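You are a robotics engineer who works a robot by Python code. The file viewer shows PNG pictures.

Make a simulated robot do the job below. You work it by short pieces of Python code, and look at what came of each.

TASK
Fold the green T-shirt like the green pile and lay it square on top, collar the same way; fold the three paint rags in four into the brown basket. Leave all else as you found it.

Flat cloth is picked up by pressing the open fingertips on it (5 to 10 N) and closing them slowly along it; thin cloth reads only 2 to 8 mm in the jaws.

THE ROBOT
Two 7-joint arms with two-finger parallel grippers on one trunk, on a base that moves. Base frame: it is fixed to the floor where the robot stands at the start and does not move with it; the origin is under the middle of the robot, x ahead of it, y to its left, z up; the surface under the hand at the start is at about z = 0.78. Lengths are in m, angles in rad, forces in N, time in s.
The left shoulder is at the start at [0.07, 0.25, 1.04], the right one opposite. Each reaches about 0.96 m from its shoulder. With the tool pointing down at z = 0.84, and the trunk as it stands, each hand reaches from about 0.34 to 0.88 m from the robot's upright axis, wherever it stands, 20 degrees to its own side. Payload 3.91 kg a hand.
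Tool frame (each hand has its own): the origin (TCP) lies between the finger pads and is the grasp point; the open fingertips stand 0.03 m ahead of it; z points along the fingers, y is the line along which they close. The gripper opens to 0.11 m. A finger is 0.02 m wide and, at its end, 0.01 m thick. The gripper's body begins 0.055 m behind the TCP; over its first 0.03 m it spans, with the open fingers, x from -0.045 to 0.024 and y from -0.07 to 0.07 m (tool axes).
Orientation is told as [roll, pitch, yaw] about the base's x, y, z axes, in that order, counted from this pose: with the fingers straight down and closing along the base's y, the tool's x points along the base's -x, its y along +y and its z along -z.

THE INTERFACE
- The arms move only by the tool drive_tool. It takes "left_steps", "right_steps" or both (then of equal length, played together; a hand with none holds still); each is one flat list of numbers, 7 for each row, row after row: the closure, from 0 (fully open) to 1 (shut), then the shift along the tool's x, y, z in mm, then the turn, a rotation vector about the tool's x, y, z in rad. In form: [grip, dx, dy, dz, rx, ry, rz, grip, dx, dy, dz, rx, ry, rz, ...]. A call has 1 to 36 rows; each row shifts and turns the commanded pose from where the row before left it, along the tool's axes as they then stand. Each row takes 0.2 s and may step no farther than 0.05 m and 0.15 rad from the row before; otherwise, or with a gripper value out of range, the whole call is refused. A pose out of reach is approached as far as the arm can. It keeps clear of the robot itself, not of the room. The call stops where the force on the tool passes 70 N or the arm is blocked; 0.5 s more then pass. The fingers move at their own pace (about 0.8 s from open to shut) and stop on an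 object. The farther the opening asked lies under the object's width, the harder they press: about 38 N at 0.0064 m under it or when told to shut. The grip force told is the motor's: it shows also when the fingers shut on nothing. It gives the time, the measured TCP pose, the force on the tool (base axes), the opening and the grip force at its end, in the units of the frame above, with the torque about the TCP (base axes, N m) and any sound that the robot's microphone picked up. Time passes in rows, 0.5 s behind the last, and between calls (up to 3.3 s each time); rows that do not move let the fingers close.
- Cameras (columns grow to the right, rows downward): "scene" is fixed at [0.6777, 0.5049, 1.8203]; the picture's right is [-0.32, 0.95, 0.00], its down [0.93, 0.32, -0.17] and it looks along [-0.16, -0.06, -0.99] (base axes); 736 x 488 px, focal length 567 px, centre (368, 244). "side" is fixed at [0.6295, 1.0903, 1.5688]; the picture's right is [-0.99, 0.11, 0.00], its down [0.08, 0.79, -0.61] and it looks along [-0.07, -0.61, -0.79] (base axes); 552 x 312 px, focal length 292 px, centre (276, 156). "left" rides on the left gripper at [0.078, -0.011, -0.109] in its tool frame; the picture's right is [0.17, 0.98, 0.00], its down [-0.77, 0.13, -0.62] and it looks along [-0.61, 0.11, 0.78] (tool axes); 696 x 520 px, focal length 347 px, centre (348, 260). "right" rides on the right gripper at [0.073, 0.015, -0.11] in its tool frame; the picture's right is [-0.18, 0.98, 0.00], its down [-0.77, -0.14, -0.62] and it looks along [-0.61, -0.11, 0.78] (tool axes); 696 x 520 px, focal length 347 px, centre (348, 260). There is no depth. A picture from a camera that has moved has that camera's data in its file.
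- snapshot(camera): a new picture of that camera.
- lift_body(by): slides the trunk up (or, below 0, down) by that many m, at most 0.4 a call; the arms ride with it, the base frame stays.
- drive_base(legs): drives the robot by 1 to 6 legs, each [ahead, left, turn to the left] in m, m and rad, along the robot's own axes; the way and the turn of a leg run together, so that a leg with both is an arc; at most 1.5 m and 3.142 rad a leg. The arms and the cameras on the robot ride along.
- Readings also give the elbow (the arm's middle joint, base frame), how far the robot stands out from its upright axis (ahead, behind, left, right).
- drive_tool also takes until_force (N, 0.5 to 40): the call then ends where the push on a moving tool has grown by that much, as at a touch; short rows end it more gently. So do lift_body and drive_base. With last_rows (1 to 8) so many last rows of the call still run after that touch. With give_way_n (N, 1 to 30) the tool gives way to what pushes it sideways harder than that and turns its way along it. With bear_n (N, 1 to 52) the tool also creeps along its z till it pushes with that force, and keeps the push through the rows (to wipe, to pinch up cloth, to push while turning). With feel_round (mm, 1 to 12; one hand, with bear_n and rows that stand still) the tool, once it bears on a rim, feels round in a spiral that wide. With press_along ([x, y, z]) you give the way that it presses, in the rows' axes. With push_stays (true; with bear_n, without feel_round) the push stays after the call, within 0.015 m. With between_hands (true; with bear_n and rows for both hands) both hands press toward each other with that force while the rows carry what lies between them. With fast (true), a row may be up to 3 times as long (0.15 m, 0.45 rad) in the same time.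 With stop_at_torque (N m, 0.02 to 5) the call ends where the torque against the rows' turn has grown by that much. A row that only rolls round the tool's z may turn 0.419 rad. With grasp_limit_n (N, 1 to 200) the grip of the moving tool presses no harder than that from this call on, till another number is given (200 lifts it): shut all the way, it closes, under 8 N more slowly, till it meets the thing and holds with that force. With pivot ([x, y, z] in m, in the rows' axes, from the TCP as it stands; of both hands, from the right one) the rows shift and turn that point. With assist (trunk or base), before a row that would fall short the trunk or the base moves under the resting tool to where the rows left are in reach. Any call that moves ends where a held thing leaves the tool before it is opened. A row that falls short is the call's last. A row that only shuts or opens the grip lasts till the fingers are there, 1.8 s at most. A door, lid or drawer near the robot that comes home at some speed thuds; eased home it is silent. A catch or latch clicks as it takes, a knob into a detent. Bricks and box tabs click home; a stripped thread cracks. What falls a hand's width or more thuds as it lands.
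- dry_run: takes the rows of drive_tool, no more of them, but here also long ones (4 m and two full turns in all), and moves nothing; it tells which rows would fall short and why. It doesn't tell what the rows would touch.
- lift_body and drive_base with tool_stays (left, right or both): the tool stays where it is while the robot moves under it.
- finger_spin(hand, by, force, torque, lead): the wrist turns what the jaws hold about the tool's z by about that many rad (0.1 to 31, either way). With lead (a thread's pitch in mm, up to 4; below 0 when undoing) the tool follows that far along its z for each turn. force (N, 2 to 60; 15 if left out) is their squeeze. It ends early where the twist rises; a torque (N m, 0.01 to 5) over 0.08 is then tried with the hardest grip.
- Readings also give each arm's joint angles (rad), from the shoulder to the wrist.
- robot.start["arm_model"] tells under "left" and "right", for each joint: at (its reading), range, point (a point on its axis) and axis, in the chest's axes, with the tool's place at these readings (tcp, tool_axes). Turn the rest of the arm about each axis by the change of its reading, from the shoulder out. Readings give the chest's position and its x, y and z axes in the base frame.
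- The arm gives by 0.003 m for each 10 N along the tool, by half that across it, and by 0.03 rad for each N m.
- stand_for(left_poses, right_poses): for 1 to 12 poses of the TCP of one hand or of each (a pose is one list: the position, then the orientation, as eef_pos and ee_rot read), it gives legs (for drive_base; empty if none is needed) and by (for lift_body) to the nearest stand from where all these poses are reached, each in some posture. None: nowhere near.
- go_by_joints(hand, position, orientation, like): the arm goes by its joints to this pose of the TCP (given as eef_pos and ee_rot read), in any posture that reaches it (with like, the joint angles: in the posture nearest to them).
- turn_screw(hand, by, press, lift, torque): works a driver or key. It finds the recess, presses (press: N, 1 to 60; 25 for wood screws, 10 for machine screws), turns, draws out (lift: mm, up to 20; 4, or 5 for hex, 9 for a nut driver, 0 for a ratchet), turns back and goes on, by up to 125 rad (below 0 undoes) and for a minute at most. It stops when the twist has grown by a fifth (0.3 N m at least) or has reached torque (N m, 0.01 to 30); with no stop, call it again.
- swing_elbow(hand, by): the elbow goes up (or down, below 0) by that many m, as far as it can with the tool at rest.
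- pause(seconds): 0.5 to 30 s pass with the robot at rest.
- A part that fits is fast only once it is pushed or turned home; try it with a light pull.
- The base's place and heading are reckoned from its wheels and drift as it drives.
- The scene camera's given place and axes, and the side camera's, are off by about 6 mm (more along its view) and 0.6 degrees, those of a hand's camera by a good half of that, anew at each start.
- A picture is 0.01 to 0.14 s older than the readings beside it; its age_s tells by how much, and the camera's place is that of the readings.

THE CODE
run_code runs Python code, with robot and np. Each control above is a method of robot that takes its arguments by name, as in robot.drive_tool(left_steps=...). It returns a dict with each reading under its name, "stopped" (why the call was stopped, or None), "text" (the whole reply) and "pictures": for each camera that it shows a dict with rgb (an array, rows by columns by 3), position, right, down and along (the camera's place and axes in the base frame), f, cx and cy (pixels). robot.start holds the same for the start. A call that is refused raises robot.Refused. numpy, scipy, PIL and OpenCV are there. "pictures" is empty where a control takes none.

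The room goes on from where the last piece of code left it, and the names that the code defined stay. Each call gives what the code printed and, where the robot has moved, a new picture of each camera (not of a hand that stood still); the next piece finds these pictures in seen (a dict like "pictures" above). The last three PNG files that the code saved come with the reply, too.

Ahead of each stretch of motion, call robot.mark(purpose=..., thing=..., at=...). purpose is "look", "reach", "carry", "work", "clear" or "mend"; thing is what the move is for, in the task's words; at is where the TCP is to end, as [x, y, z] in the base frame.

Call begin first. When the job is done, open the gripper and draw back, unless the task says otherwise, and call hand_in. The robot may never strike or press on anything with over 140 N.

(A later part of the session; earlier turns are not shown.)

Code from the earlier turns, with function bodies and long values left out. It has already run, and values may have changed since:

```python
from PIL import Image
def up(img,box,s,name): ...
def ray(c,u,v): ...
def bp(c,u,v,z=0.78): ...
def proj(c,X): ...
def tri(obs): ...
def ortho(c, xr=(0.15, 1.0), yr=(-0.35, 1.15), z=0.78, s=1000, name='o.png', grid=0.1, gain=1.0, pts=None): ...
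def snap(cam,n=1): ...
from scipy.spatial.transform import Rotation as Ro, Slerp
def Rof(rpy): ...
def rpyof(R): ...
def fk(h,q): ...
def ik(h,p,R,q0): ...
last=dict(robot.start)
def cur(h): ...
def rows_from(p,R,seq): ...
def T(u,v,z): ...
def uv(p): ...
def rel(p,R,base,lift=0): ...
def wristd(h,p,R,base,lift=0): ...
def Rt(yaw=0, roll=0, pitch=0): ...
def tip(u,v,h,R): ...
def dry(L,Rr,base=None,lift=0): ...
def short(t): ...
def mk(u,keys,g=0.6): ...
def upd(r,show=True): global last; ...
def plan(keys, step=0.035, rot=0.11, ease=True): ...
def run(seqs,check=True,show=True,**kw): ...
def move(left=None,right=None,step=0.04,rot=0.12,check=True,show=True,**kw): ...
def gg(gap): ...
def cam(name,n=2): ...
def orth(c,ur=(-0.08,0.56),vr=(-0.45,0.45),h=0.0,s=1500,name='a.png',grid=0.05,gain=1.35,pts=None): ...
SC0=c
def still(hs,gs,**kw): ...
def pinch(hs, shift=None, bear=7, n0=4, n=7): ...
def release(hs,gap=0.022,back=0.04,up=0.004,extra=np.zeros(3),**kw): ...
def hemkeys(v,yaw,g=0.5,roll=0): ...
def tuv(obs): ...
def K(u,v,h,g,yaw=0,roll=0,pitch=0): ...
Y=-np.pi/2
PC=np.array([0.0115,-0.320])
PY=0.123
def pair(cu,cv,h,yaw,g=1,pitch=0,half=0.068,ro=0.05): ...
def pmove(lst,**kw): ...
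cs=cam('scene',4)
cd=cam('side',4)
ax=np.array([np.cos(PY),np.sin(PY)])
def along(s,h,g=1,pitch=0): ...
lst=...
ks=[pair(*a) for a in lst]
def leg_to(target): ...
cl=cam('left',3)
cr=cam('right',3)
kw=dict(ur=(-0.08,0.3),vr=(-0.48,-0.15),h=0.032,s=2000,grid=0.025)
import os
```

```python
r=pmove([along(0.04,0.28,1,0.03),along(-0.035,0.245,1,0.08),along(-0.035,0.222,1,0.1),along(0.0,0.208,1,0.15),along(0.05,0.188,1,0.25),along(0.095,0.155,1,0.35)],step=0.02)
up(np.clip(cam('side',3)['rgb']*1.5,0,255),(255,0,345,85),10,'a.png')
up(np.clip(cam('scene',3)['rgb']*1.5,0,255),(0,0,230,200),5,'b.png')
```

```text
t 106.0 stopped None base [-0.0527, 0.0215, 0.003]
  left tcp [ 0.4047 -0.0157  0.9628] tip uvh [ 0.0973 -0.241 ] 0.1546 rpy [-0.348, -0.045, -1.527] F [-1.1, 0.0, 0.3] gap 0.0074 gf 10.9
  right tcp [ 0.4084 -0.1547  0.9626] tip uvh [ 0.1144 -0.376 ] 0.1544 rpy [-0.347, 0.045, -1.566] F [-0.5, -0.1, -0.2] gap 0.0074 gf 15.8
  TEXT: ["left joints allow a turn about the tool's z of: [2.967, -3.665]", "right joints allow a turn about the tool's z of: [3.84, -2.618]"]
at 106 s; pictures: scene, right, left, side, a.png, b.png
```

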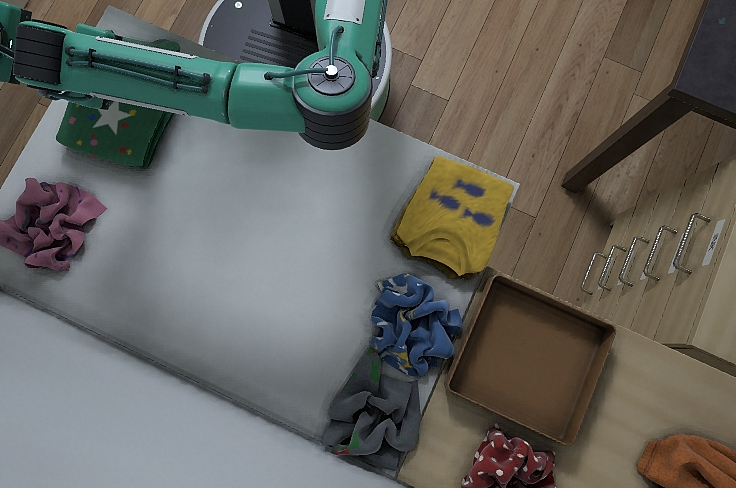

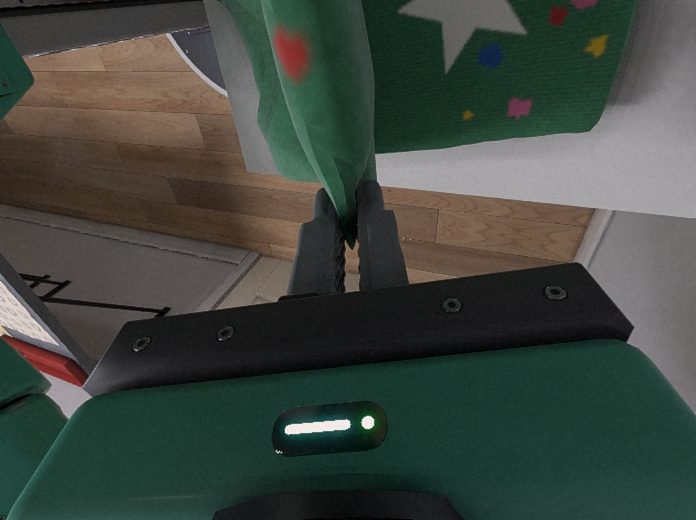

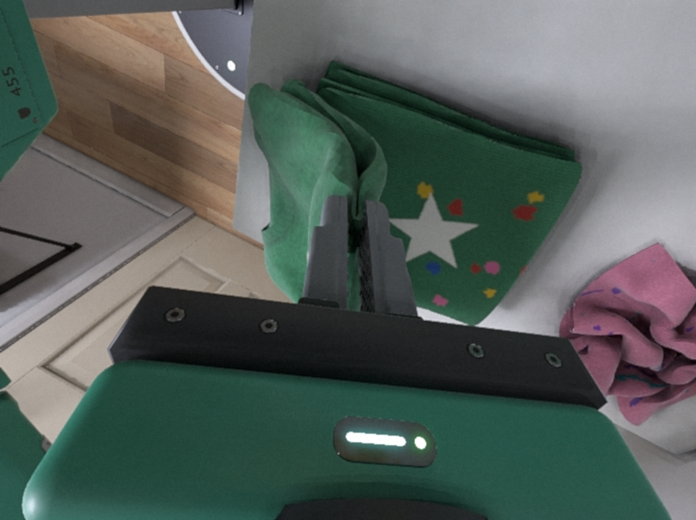

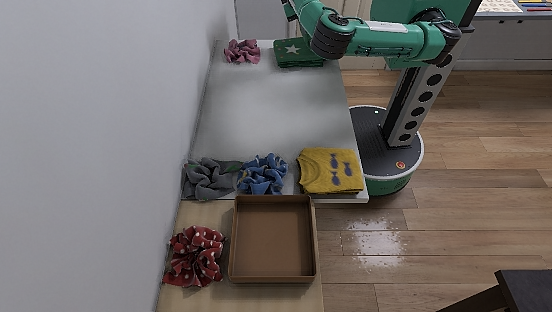

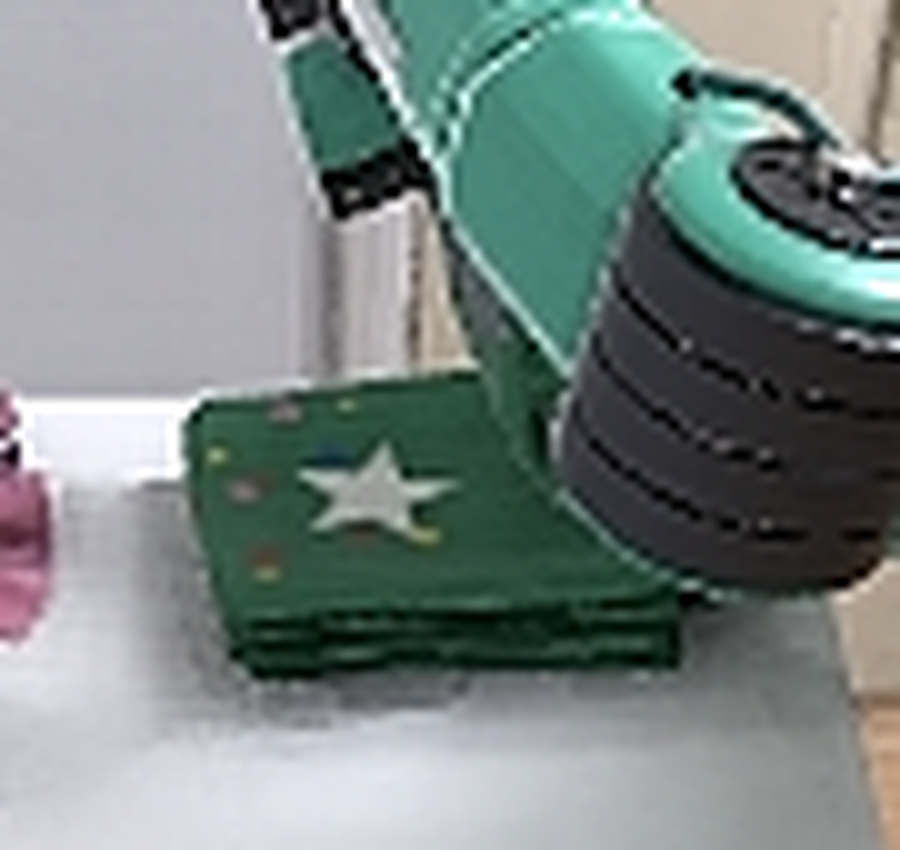

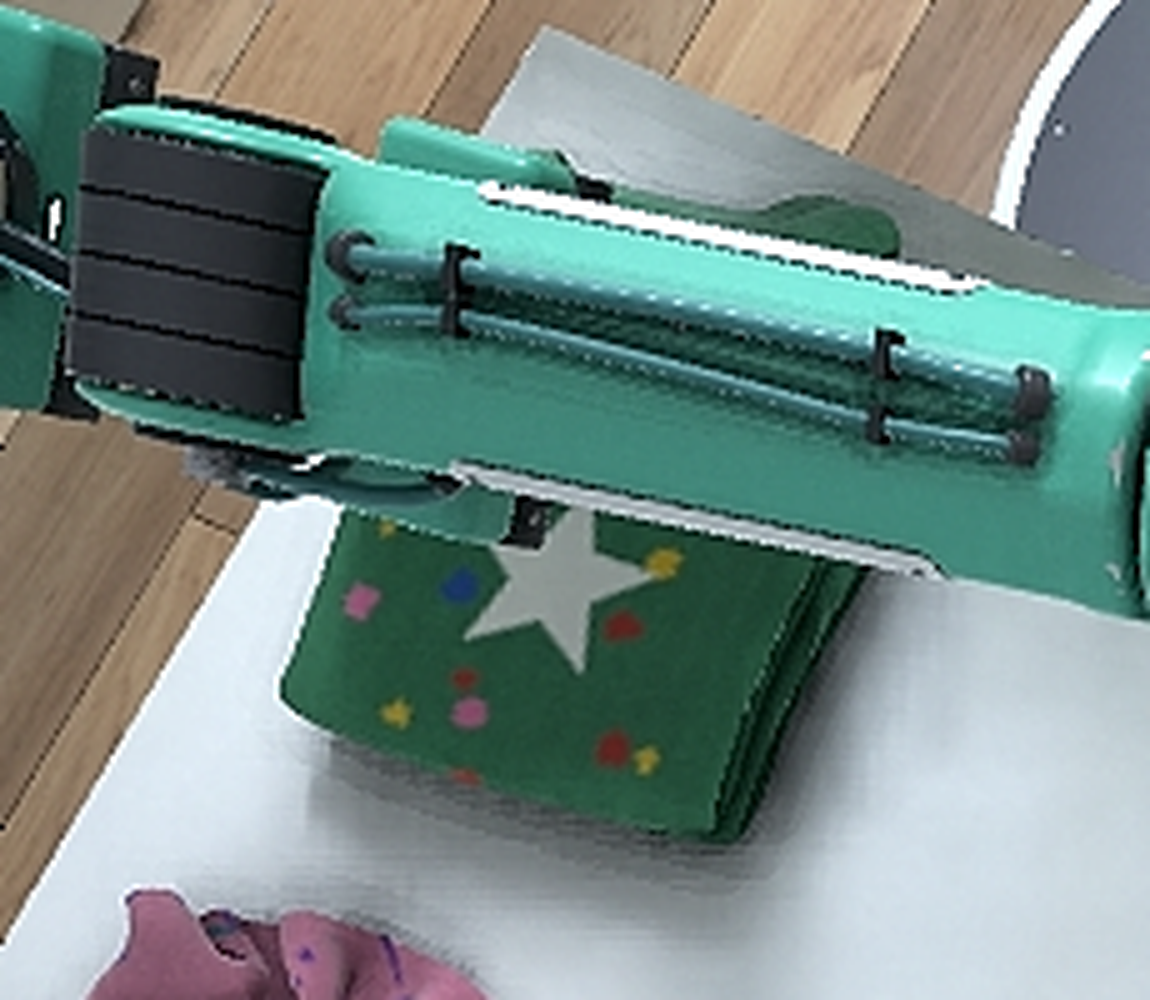

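```python
r=pmove([along(0.14,0.133,1,0.43),along(0.18,0.09,1,0.5),along(0.201,0.05,1,0.55)],step=0.016)
cl=cam('left',3); cs=cam('scene',3)
kw=dict(ur=(-0.08,0.3),vr=(-0.48,-0.15),h=0.04,s=2000,grid=0.025)
def multi(cams,name='a.png',**kw):
    ims=[]
    for c in cams:
        orth(c,name='_t.png',**kw); ims.append(np.array(Image.open('_t.png')))
    os.remove('_t.png'); Image.fromarray(np.hstack(ims)).save(name)
multi([cl,cs,SC0],**kw)
up(np.clip(cam('side',3)['rgb']*1.5,0,255),(255,0,345,85),10,'b.png')
```

```text
t 109.2 stopped None base [-0.0527, 0.0215, 0.003]
  left tcp [ 0.5162 -0.0131  0.8571] tip uvh [ 0.2025 -0.2281] 0.0517 rpy [-0.557, -0.045, -1.522] F [-1.5, 0.0, 4.0] gap 0.0077 gf 12.6
  right tcp [ 0.5183 -0.1512  0.8575] tip uvh [ 0.2179 -0.3623] 0.052 rpy [-0.555, 0.044, -1.571] F [-1.0, -0.4, 4.7] gap 0.0074 gf 17.2
  TEXT: ["left joints allow a turn about the tool's z of: [2.618, -3.84]", "right joints allow a turn about the tool's z of: [4.014, -2.269]"]
at 109 s; pictures: scene, right, left, side, a.png, b.png
```

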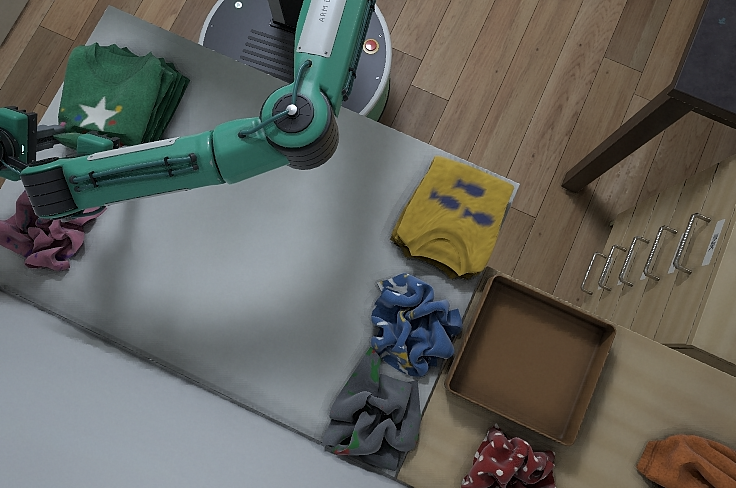

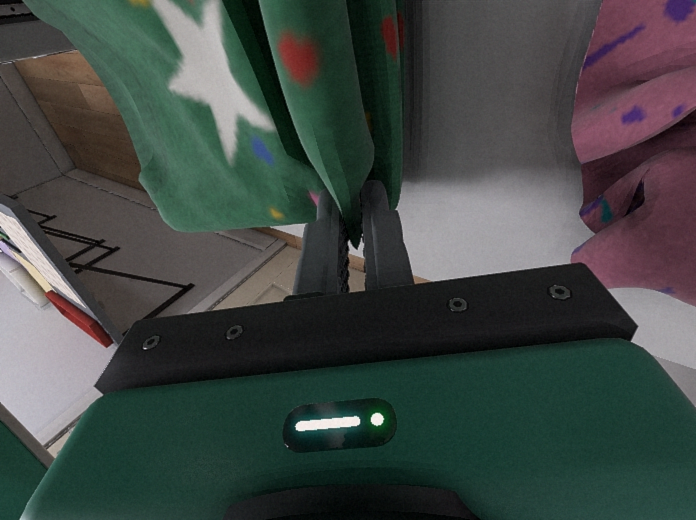

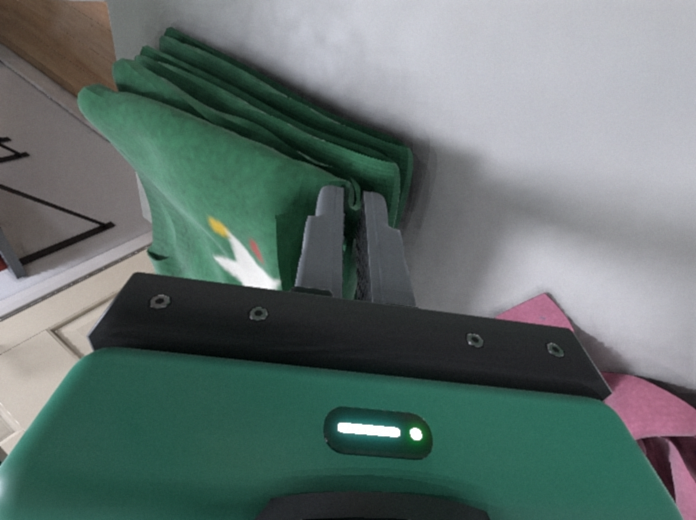

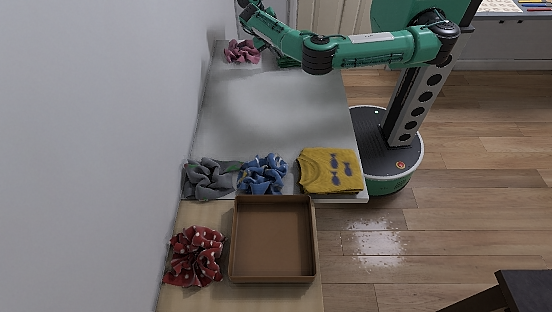

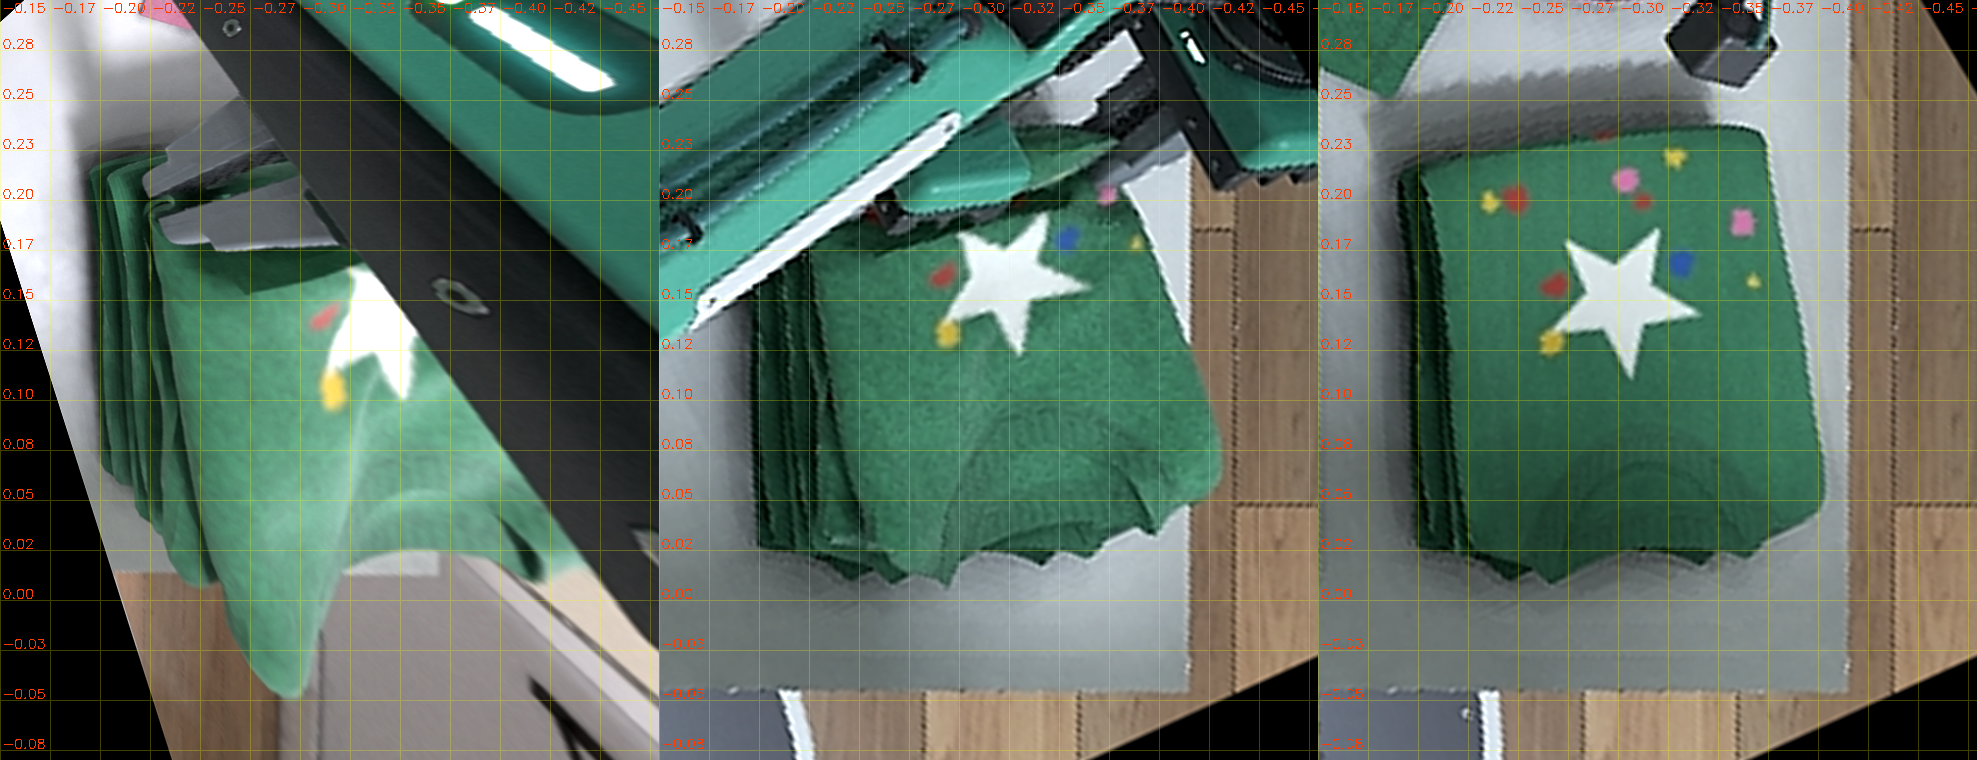

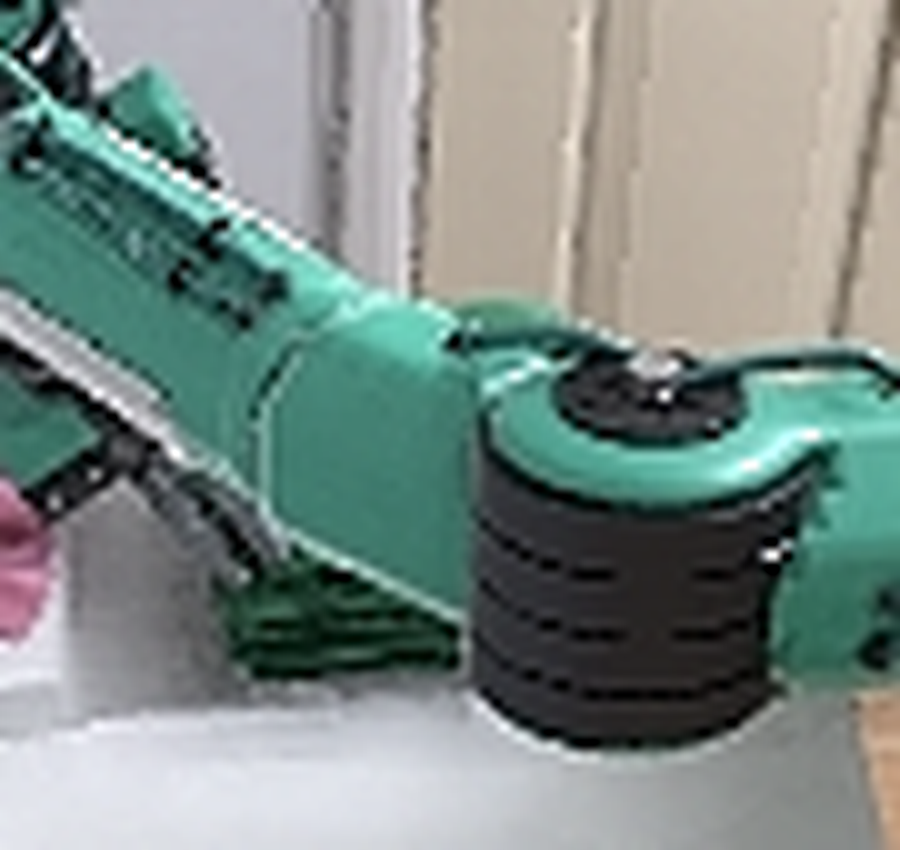

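```python
cr=cam('right',3)
up(np.clip(cl['rgb']*1.3,0,255),(60,10,420,300),3.5,'a.png')
up(np.clip(cs['rgb']*1.8,0,255),(40,25,200,165),8,'b.png')
up(np.clip(cr['rgb']*1.6,0,255),(20,0,440,270),3,'c.png')
```

```text
at 109 s; pictures: a.png, b.png, c.png
```

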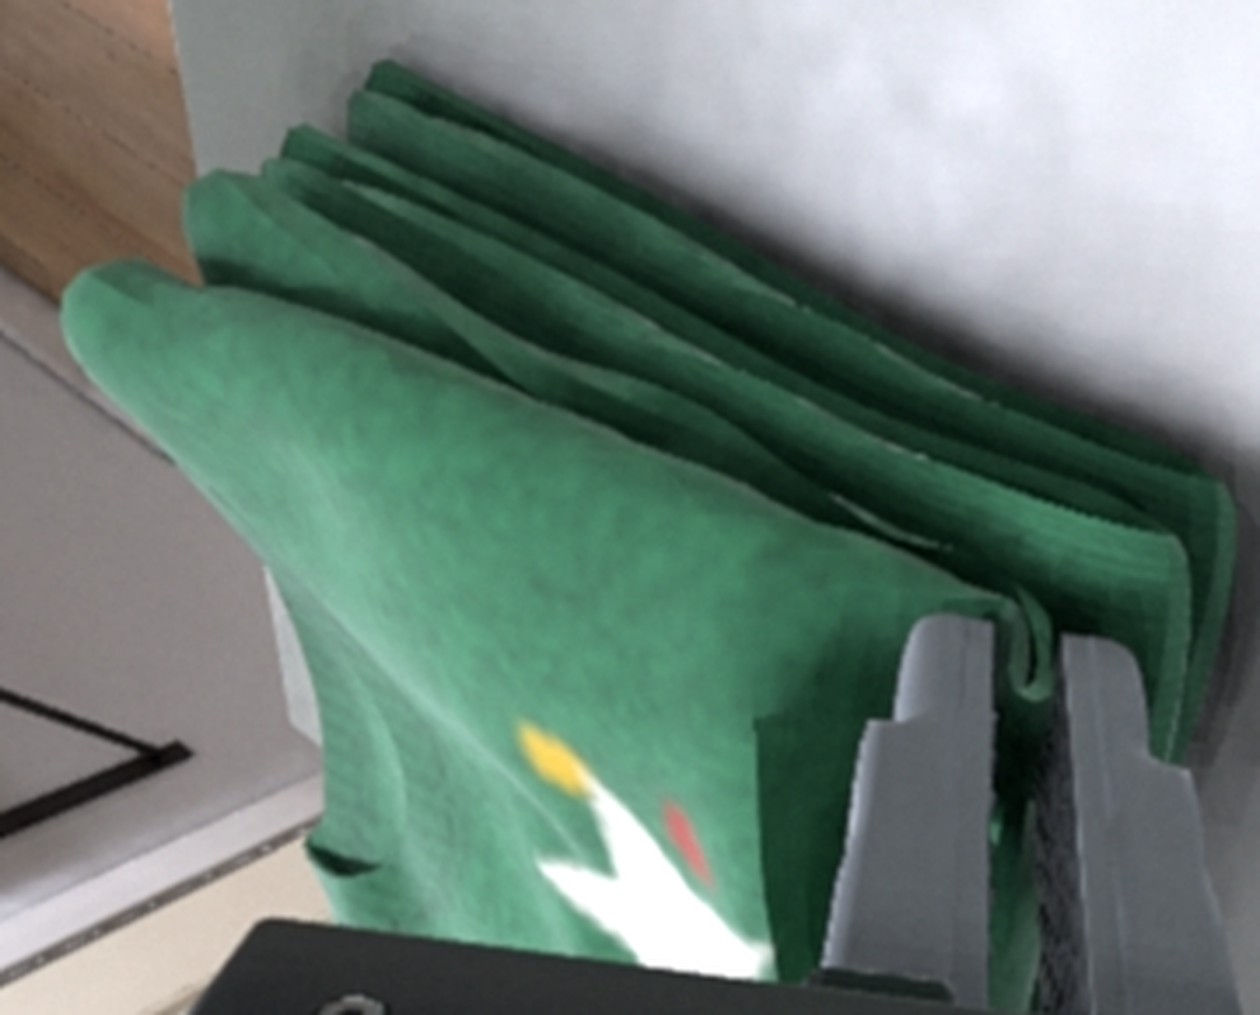

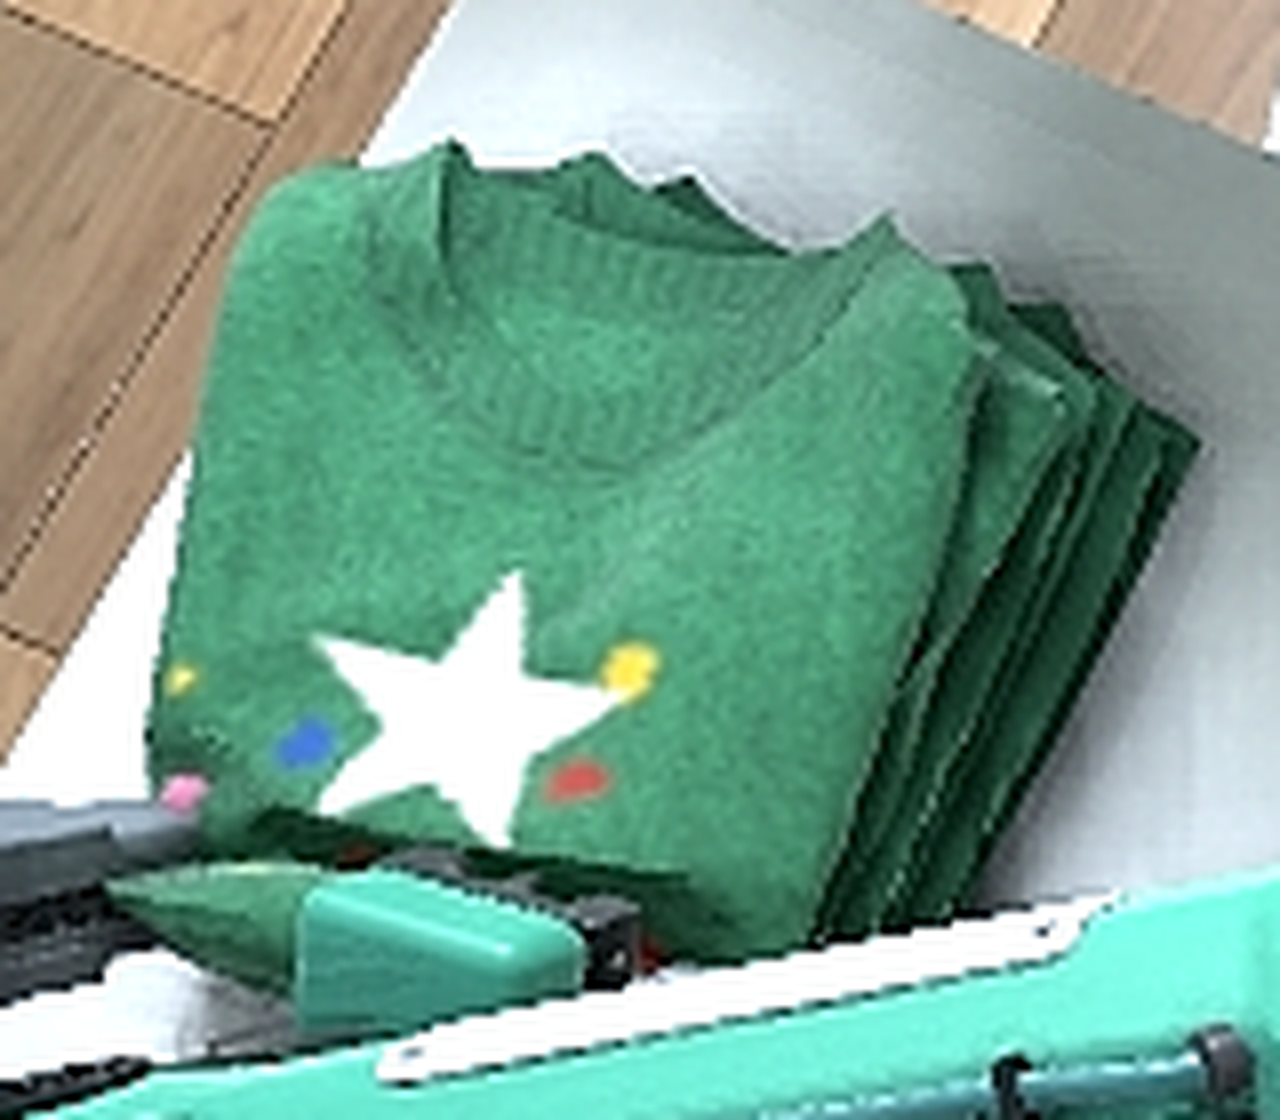

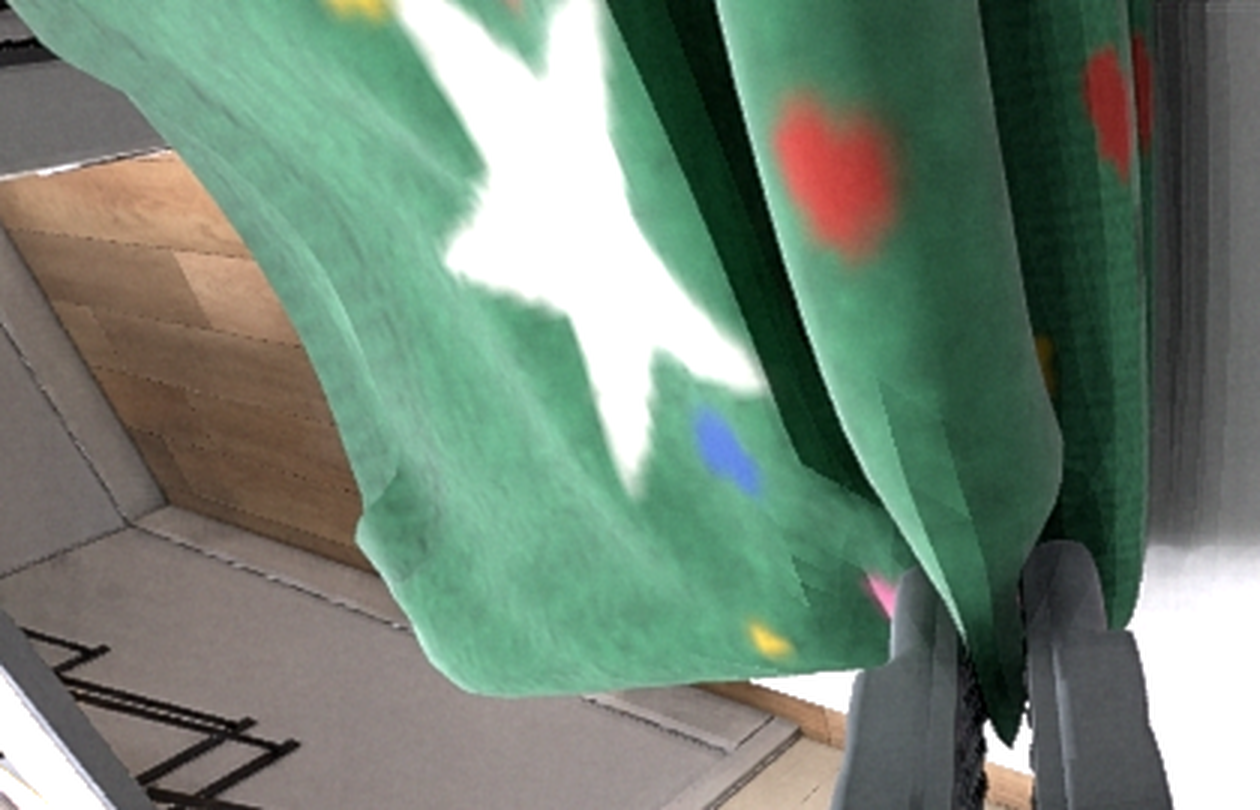

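```python
print('yellow',tuv([(cl,217.4,226.8),(cs,118.3,108.3)]))
print('star top',tuv([(cl,214,256),(cs,104.6,95.6),(cr,168,88)]))
print('blue',tuv([(cs,77.6,117.6),(cr,262.3,150)]))
print('R collar tip',tuv([(cl,147,251),(cs,95.8,42.2)]))
print('R shoulder',tuv([(cs,72,50),(cr,177,229)]))
print('L shoulder',tuv([(cl,80,95),(cs,157,60)]))
print('L hem',tuv([(cl,120,60),(cs,174,73)]))
print('pile top L corner',tuv([(cl,144,46),(cs,180,73)]))
print('pile low L corner',tuv([(cl,170,27),(cs,189.5,80)]))
```

```text
yellow (array([ 0.1392, -0.2742,  0.0722]), [array([0.2, 0.9]), array([ 0.3, -0. ])])
star top (array([ 0.1249, -0.3175,  0.0621]), [array([-0.6,  1.6]), array([-0.6, -1. ]), array([ 2.5, -5.4])])
blue (array([ 0.1845, -0.3378,  0.0681]), [array([-0.9, -0.6]), array([ 1.1, -4.2])])
R collar tip (array([ 0.0374, -0.3855,  0.0557]), [array([0.4, 1.4]), array([ 0.7, -0.1])])
R shoulder (array([ 0.0727, -0.4148,  0.0639]), [array([-0.7, -0.2]), array([-0. , -1.6])])
L shoulder (array([ 0.0275, -0.2519,  0.0731]), [array([-0.4,  4.8]), array([1.5, 0.5])])
L hem (array([ 0.0292, -0.2305,  0.0461]), [array([ 0.4, -2.1]), array([-0.7, -0.3])])
pile top L corner (array([ 0.0173, -0.2305,  0.0226]), [array([-0.3,  1.2]), array([0.4, 0.2])])
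pile low L corner (array([ 0.0158, -0.2196,  0.0008]), [array([ 0.2, -0.6]), array([-0.2, -0.1])])
at 109 s; pictures: none, as the robot has not moved
```

```python
robot.mark(purpose='clear',thing='green T-shirt',at=list(pair(*along(0.24,0.11,0.8,0.5))[1][0]))
r=release(['left','right'],gap=0.026,back=0.055,up=0.009)
cl=cam('left',3); cs=cam('scene',3); cr=cam('right',3)
up(np.clip(cs['rgb']*1.8,0,255),(30,25,200,185),7,'b.png')
```

```text
t 110.7 stopped None base [-0.0527, 0.0215, 0.003]
  left tcp [ 0.5446 -0.0096  0.9114] tip uvh [ 0.2305 -0.2218] 0.1058 rpy [-0.55, -0.044, -1.522] F [-0.8, 0.3, 0.1] gap 0.0257 gf 0.0
  right tcp [ 0.5479 -0.1538  0.9111] tip uvh [ 0.2475 -0.362 ] 0.1057 rpy [-0.559, 0.045, -1.569] F [-0.5, 0.0, 0.0] gap 0.0257 gf 0.1
  TEXT: ["left joints allow a turn about the tool's z of: [2.443, -3.84]", "right joints allow a turn about the tool's z of: [4.014, -2.269]"]
at 111 s; pictures: scene, right, left, side, b.png
```

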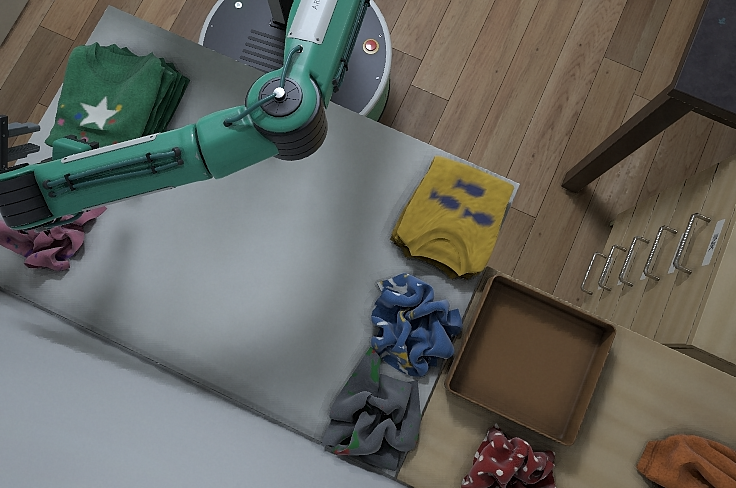

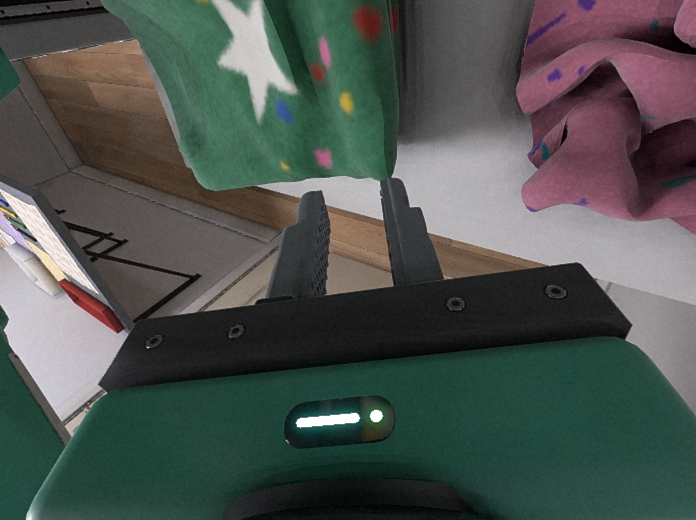

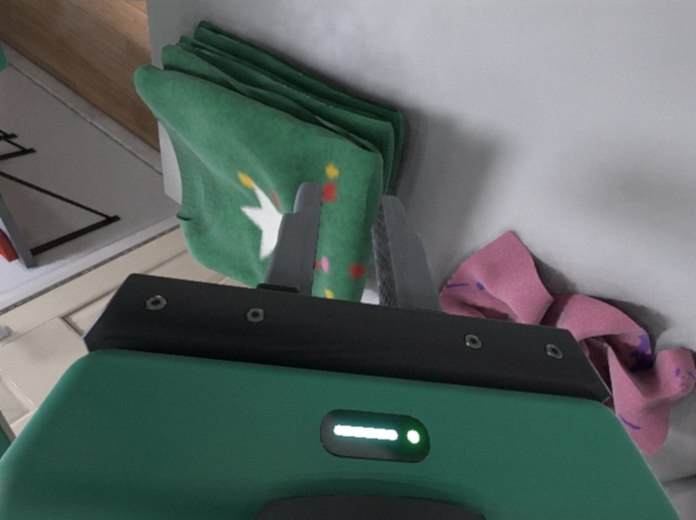

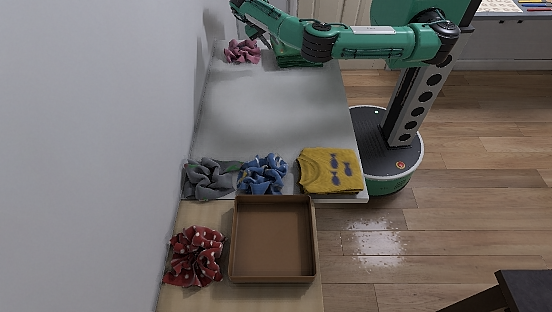

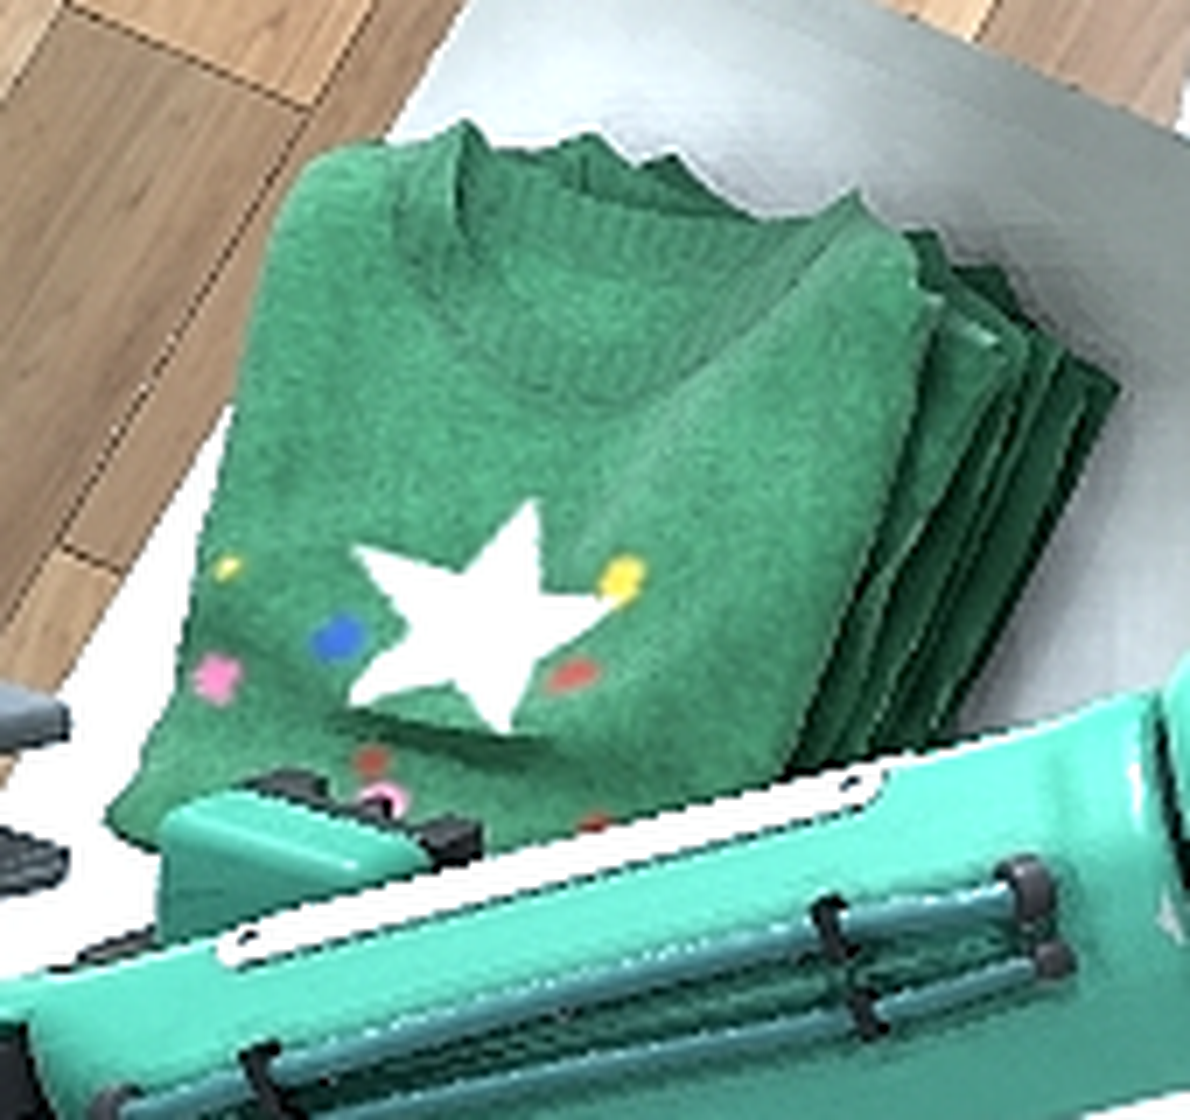

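```python
def pat(s,dv,h,g,pitch=0.0): 
    c=PC+ax*s; return (c[0],c[1]+dv,h,0.2,g,pitch,0.056,0.14)
g=gg(0.085)
robot.mark(purpose='work',thing='green T-shirt',at=list(pair(*pat(0.1,-0.008,0.045,g))[1][0]))
pmove([pat(0.16,-0.004,0.125,g,0.2),pat(0.1,-0.008,0.10,g),pat(0.1,-0.008,0.075,g)],step=0.03,show=False)
r=pmove([pat(0.1,-0.008,0.035,g)],step=0.005,until_force=5)
cl=cam('left',3); cs=cam('scene',3); cr=cam('right',3)
```

```text
t 114.8 stopped stopped in row 8 (left hand): the force on the tool changed by as much as was asked; the commanded pose now lies on the row's line, as far along as the tool got base [-0.0527, 0.0215, 0.003]
  left tcp [ 0.3948 -0.0332  0.8651] tip uvh [ 0.1    -0.2608] 0.0554 rpy [0.0, -0.141, -1.47] F [-0.1, -0.1, 2.9] gap 0.0853 gf 0.0
  right tcp [ 0.4066 -0.1526  0.8634] tip uvh [ 0.1222 -0.3703] 0.0537 rpy [0.01, 0.136, -1.463] F [-0.2, 0.1, 3.3] gap 0.0849 gf 0.1
  TEXT: ["left joints allow a turn about the tool's z of: [3.142, -3.491]", "right joints allow a turn about the tool's z of: [3.491, -2.618]", "stopped in row 8 (left hand): the force on the tool changed by as much as was asked; the commanded pose now lies on the row's line, as far along as the tool got"]
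at 115 s; pictures: scene, right, left, side
```

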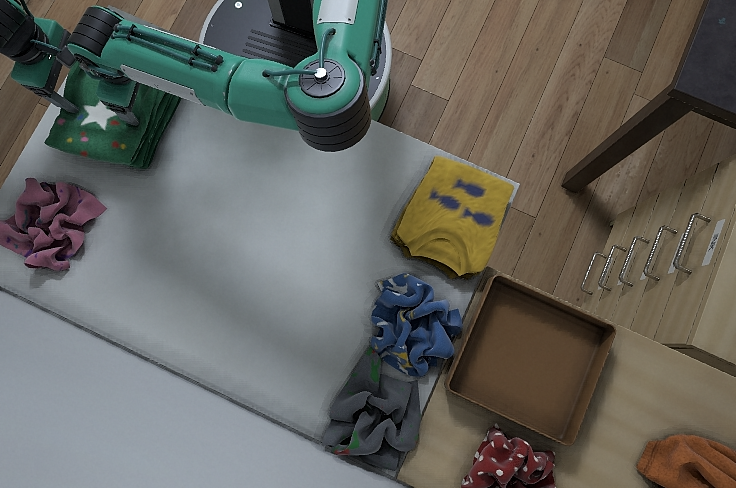

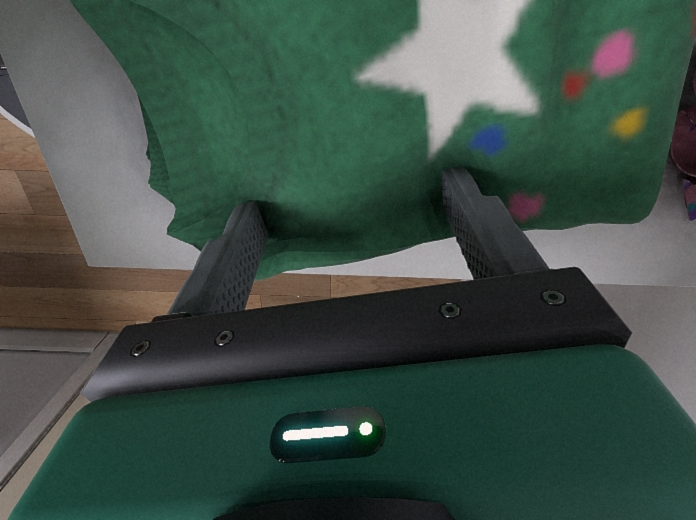

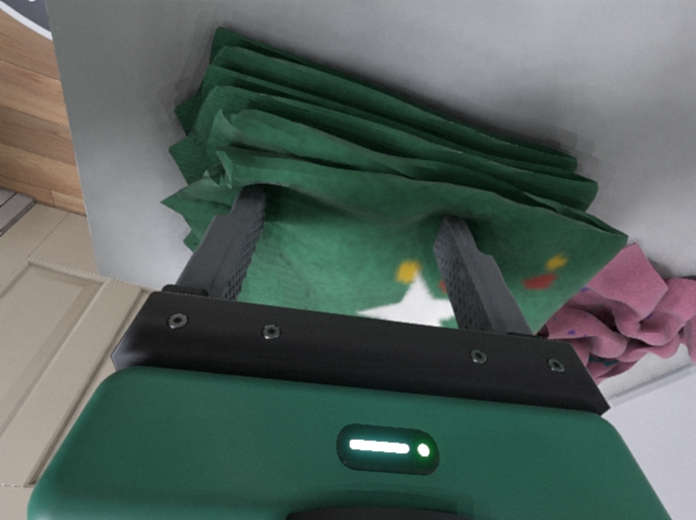

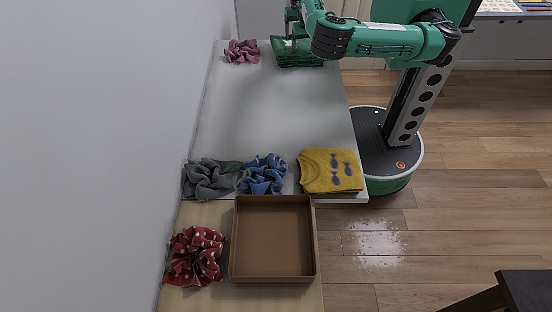

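```python
robot.mark(purpose='clear',thing='green T-shirt',at=list(pair(*pat(0.1,-0.008,0.11,g))[1][0]))
pl,Rl=cur('left'); pr,Rr_=cur('right')
up_=np.array([0,0,0.045])
L=[(pl+up_,Rl,g),K(0.2,-0.2,0.15,0.45,Y*0.8,-0.1),K(0.29,-0.19,0.15,0.6,Y*0.6,-0.15)]
Rr=[(pr+up_,Rr_,g),K(0.22,-0.39,0.15,0.45,Y*0.5,0.05),K(0.31,-0.39,0.15,0.6,0,0)]
r=move(left=L,right=Rr,step=0.035)
cl=cam('left',3); cs=cam('scene',3); cr=cam('right',3)
multi([cs,SC0],name='a.png',ur=(-0.08,0.3),vr=(-0.48,-0.15),h=0.05,s=2000,grid=0.025)
up(np.clip(cam('side',3)['rgb']*1.5,0,255),(215,10,345,85),9,'b.png')
```

```text
t 118.1 stopped None base [-0.0527, 0.0215, 0.003]
  left tcp [0.5922 0.0185 0.9577] tip uvh [ 0.2904 -0.1901] 0.148 rpy [-0.089, -0.117, -1.042] F [0.5, 0.0, 0.1] gap 0.0443 gf 0.1
  right tcp [ 0.5921 -0.1881  0.9581] tip uvh [ 0.3107 -0.3912] 0.1481 rpy [0.003, 0.003, -0.103] F [0.1, 0.3, -0.1] gap 0.044 gf 0.0
  TEXT: ["left joints allow a turn about the tool's z of: [2.967, -3.316]", "right joints allow a turn about the tool's z of: [5.236, -0.698]"]
at 118 s; pictures: scene, right, left, side, a.png, b.png
```

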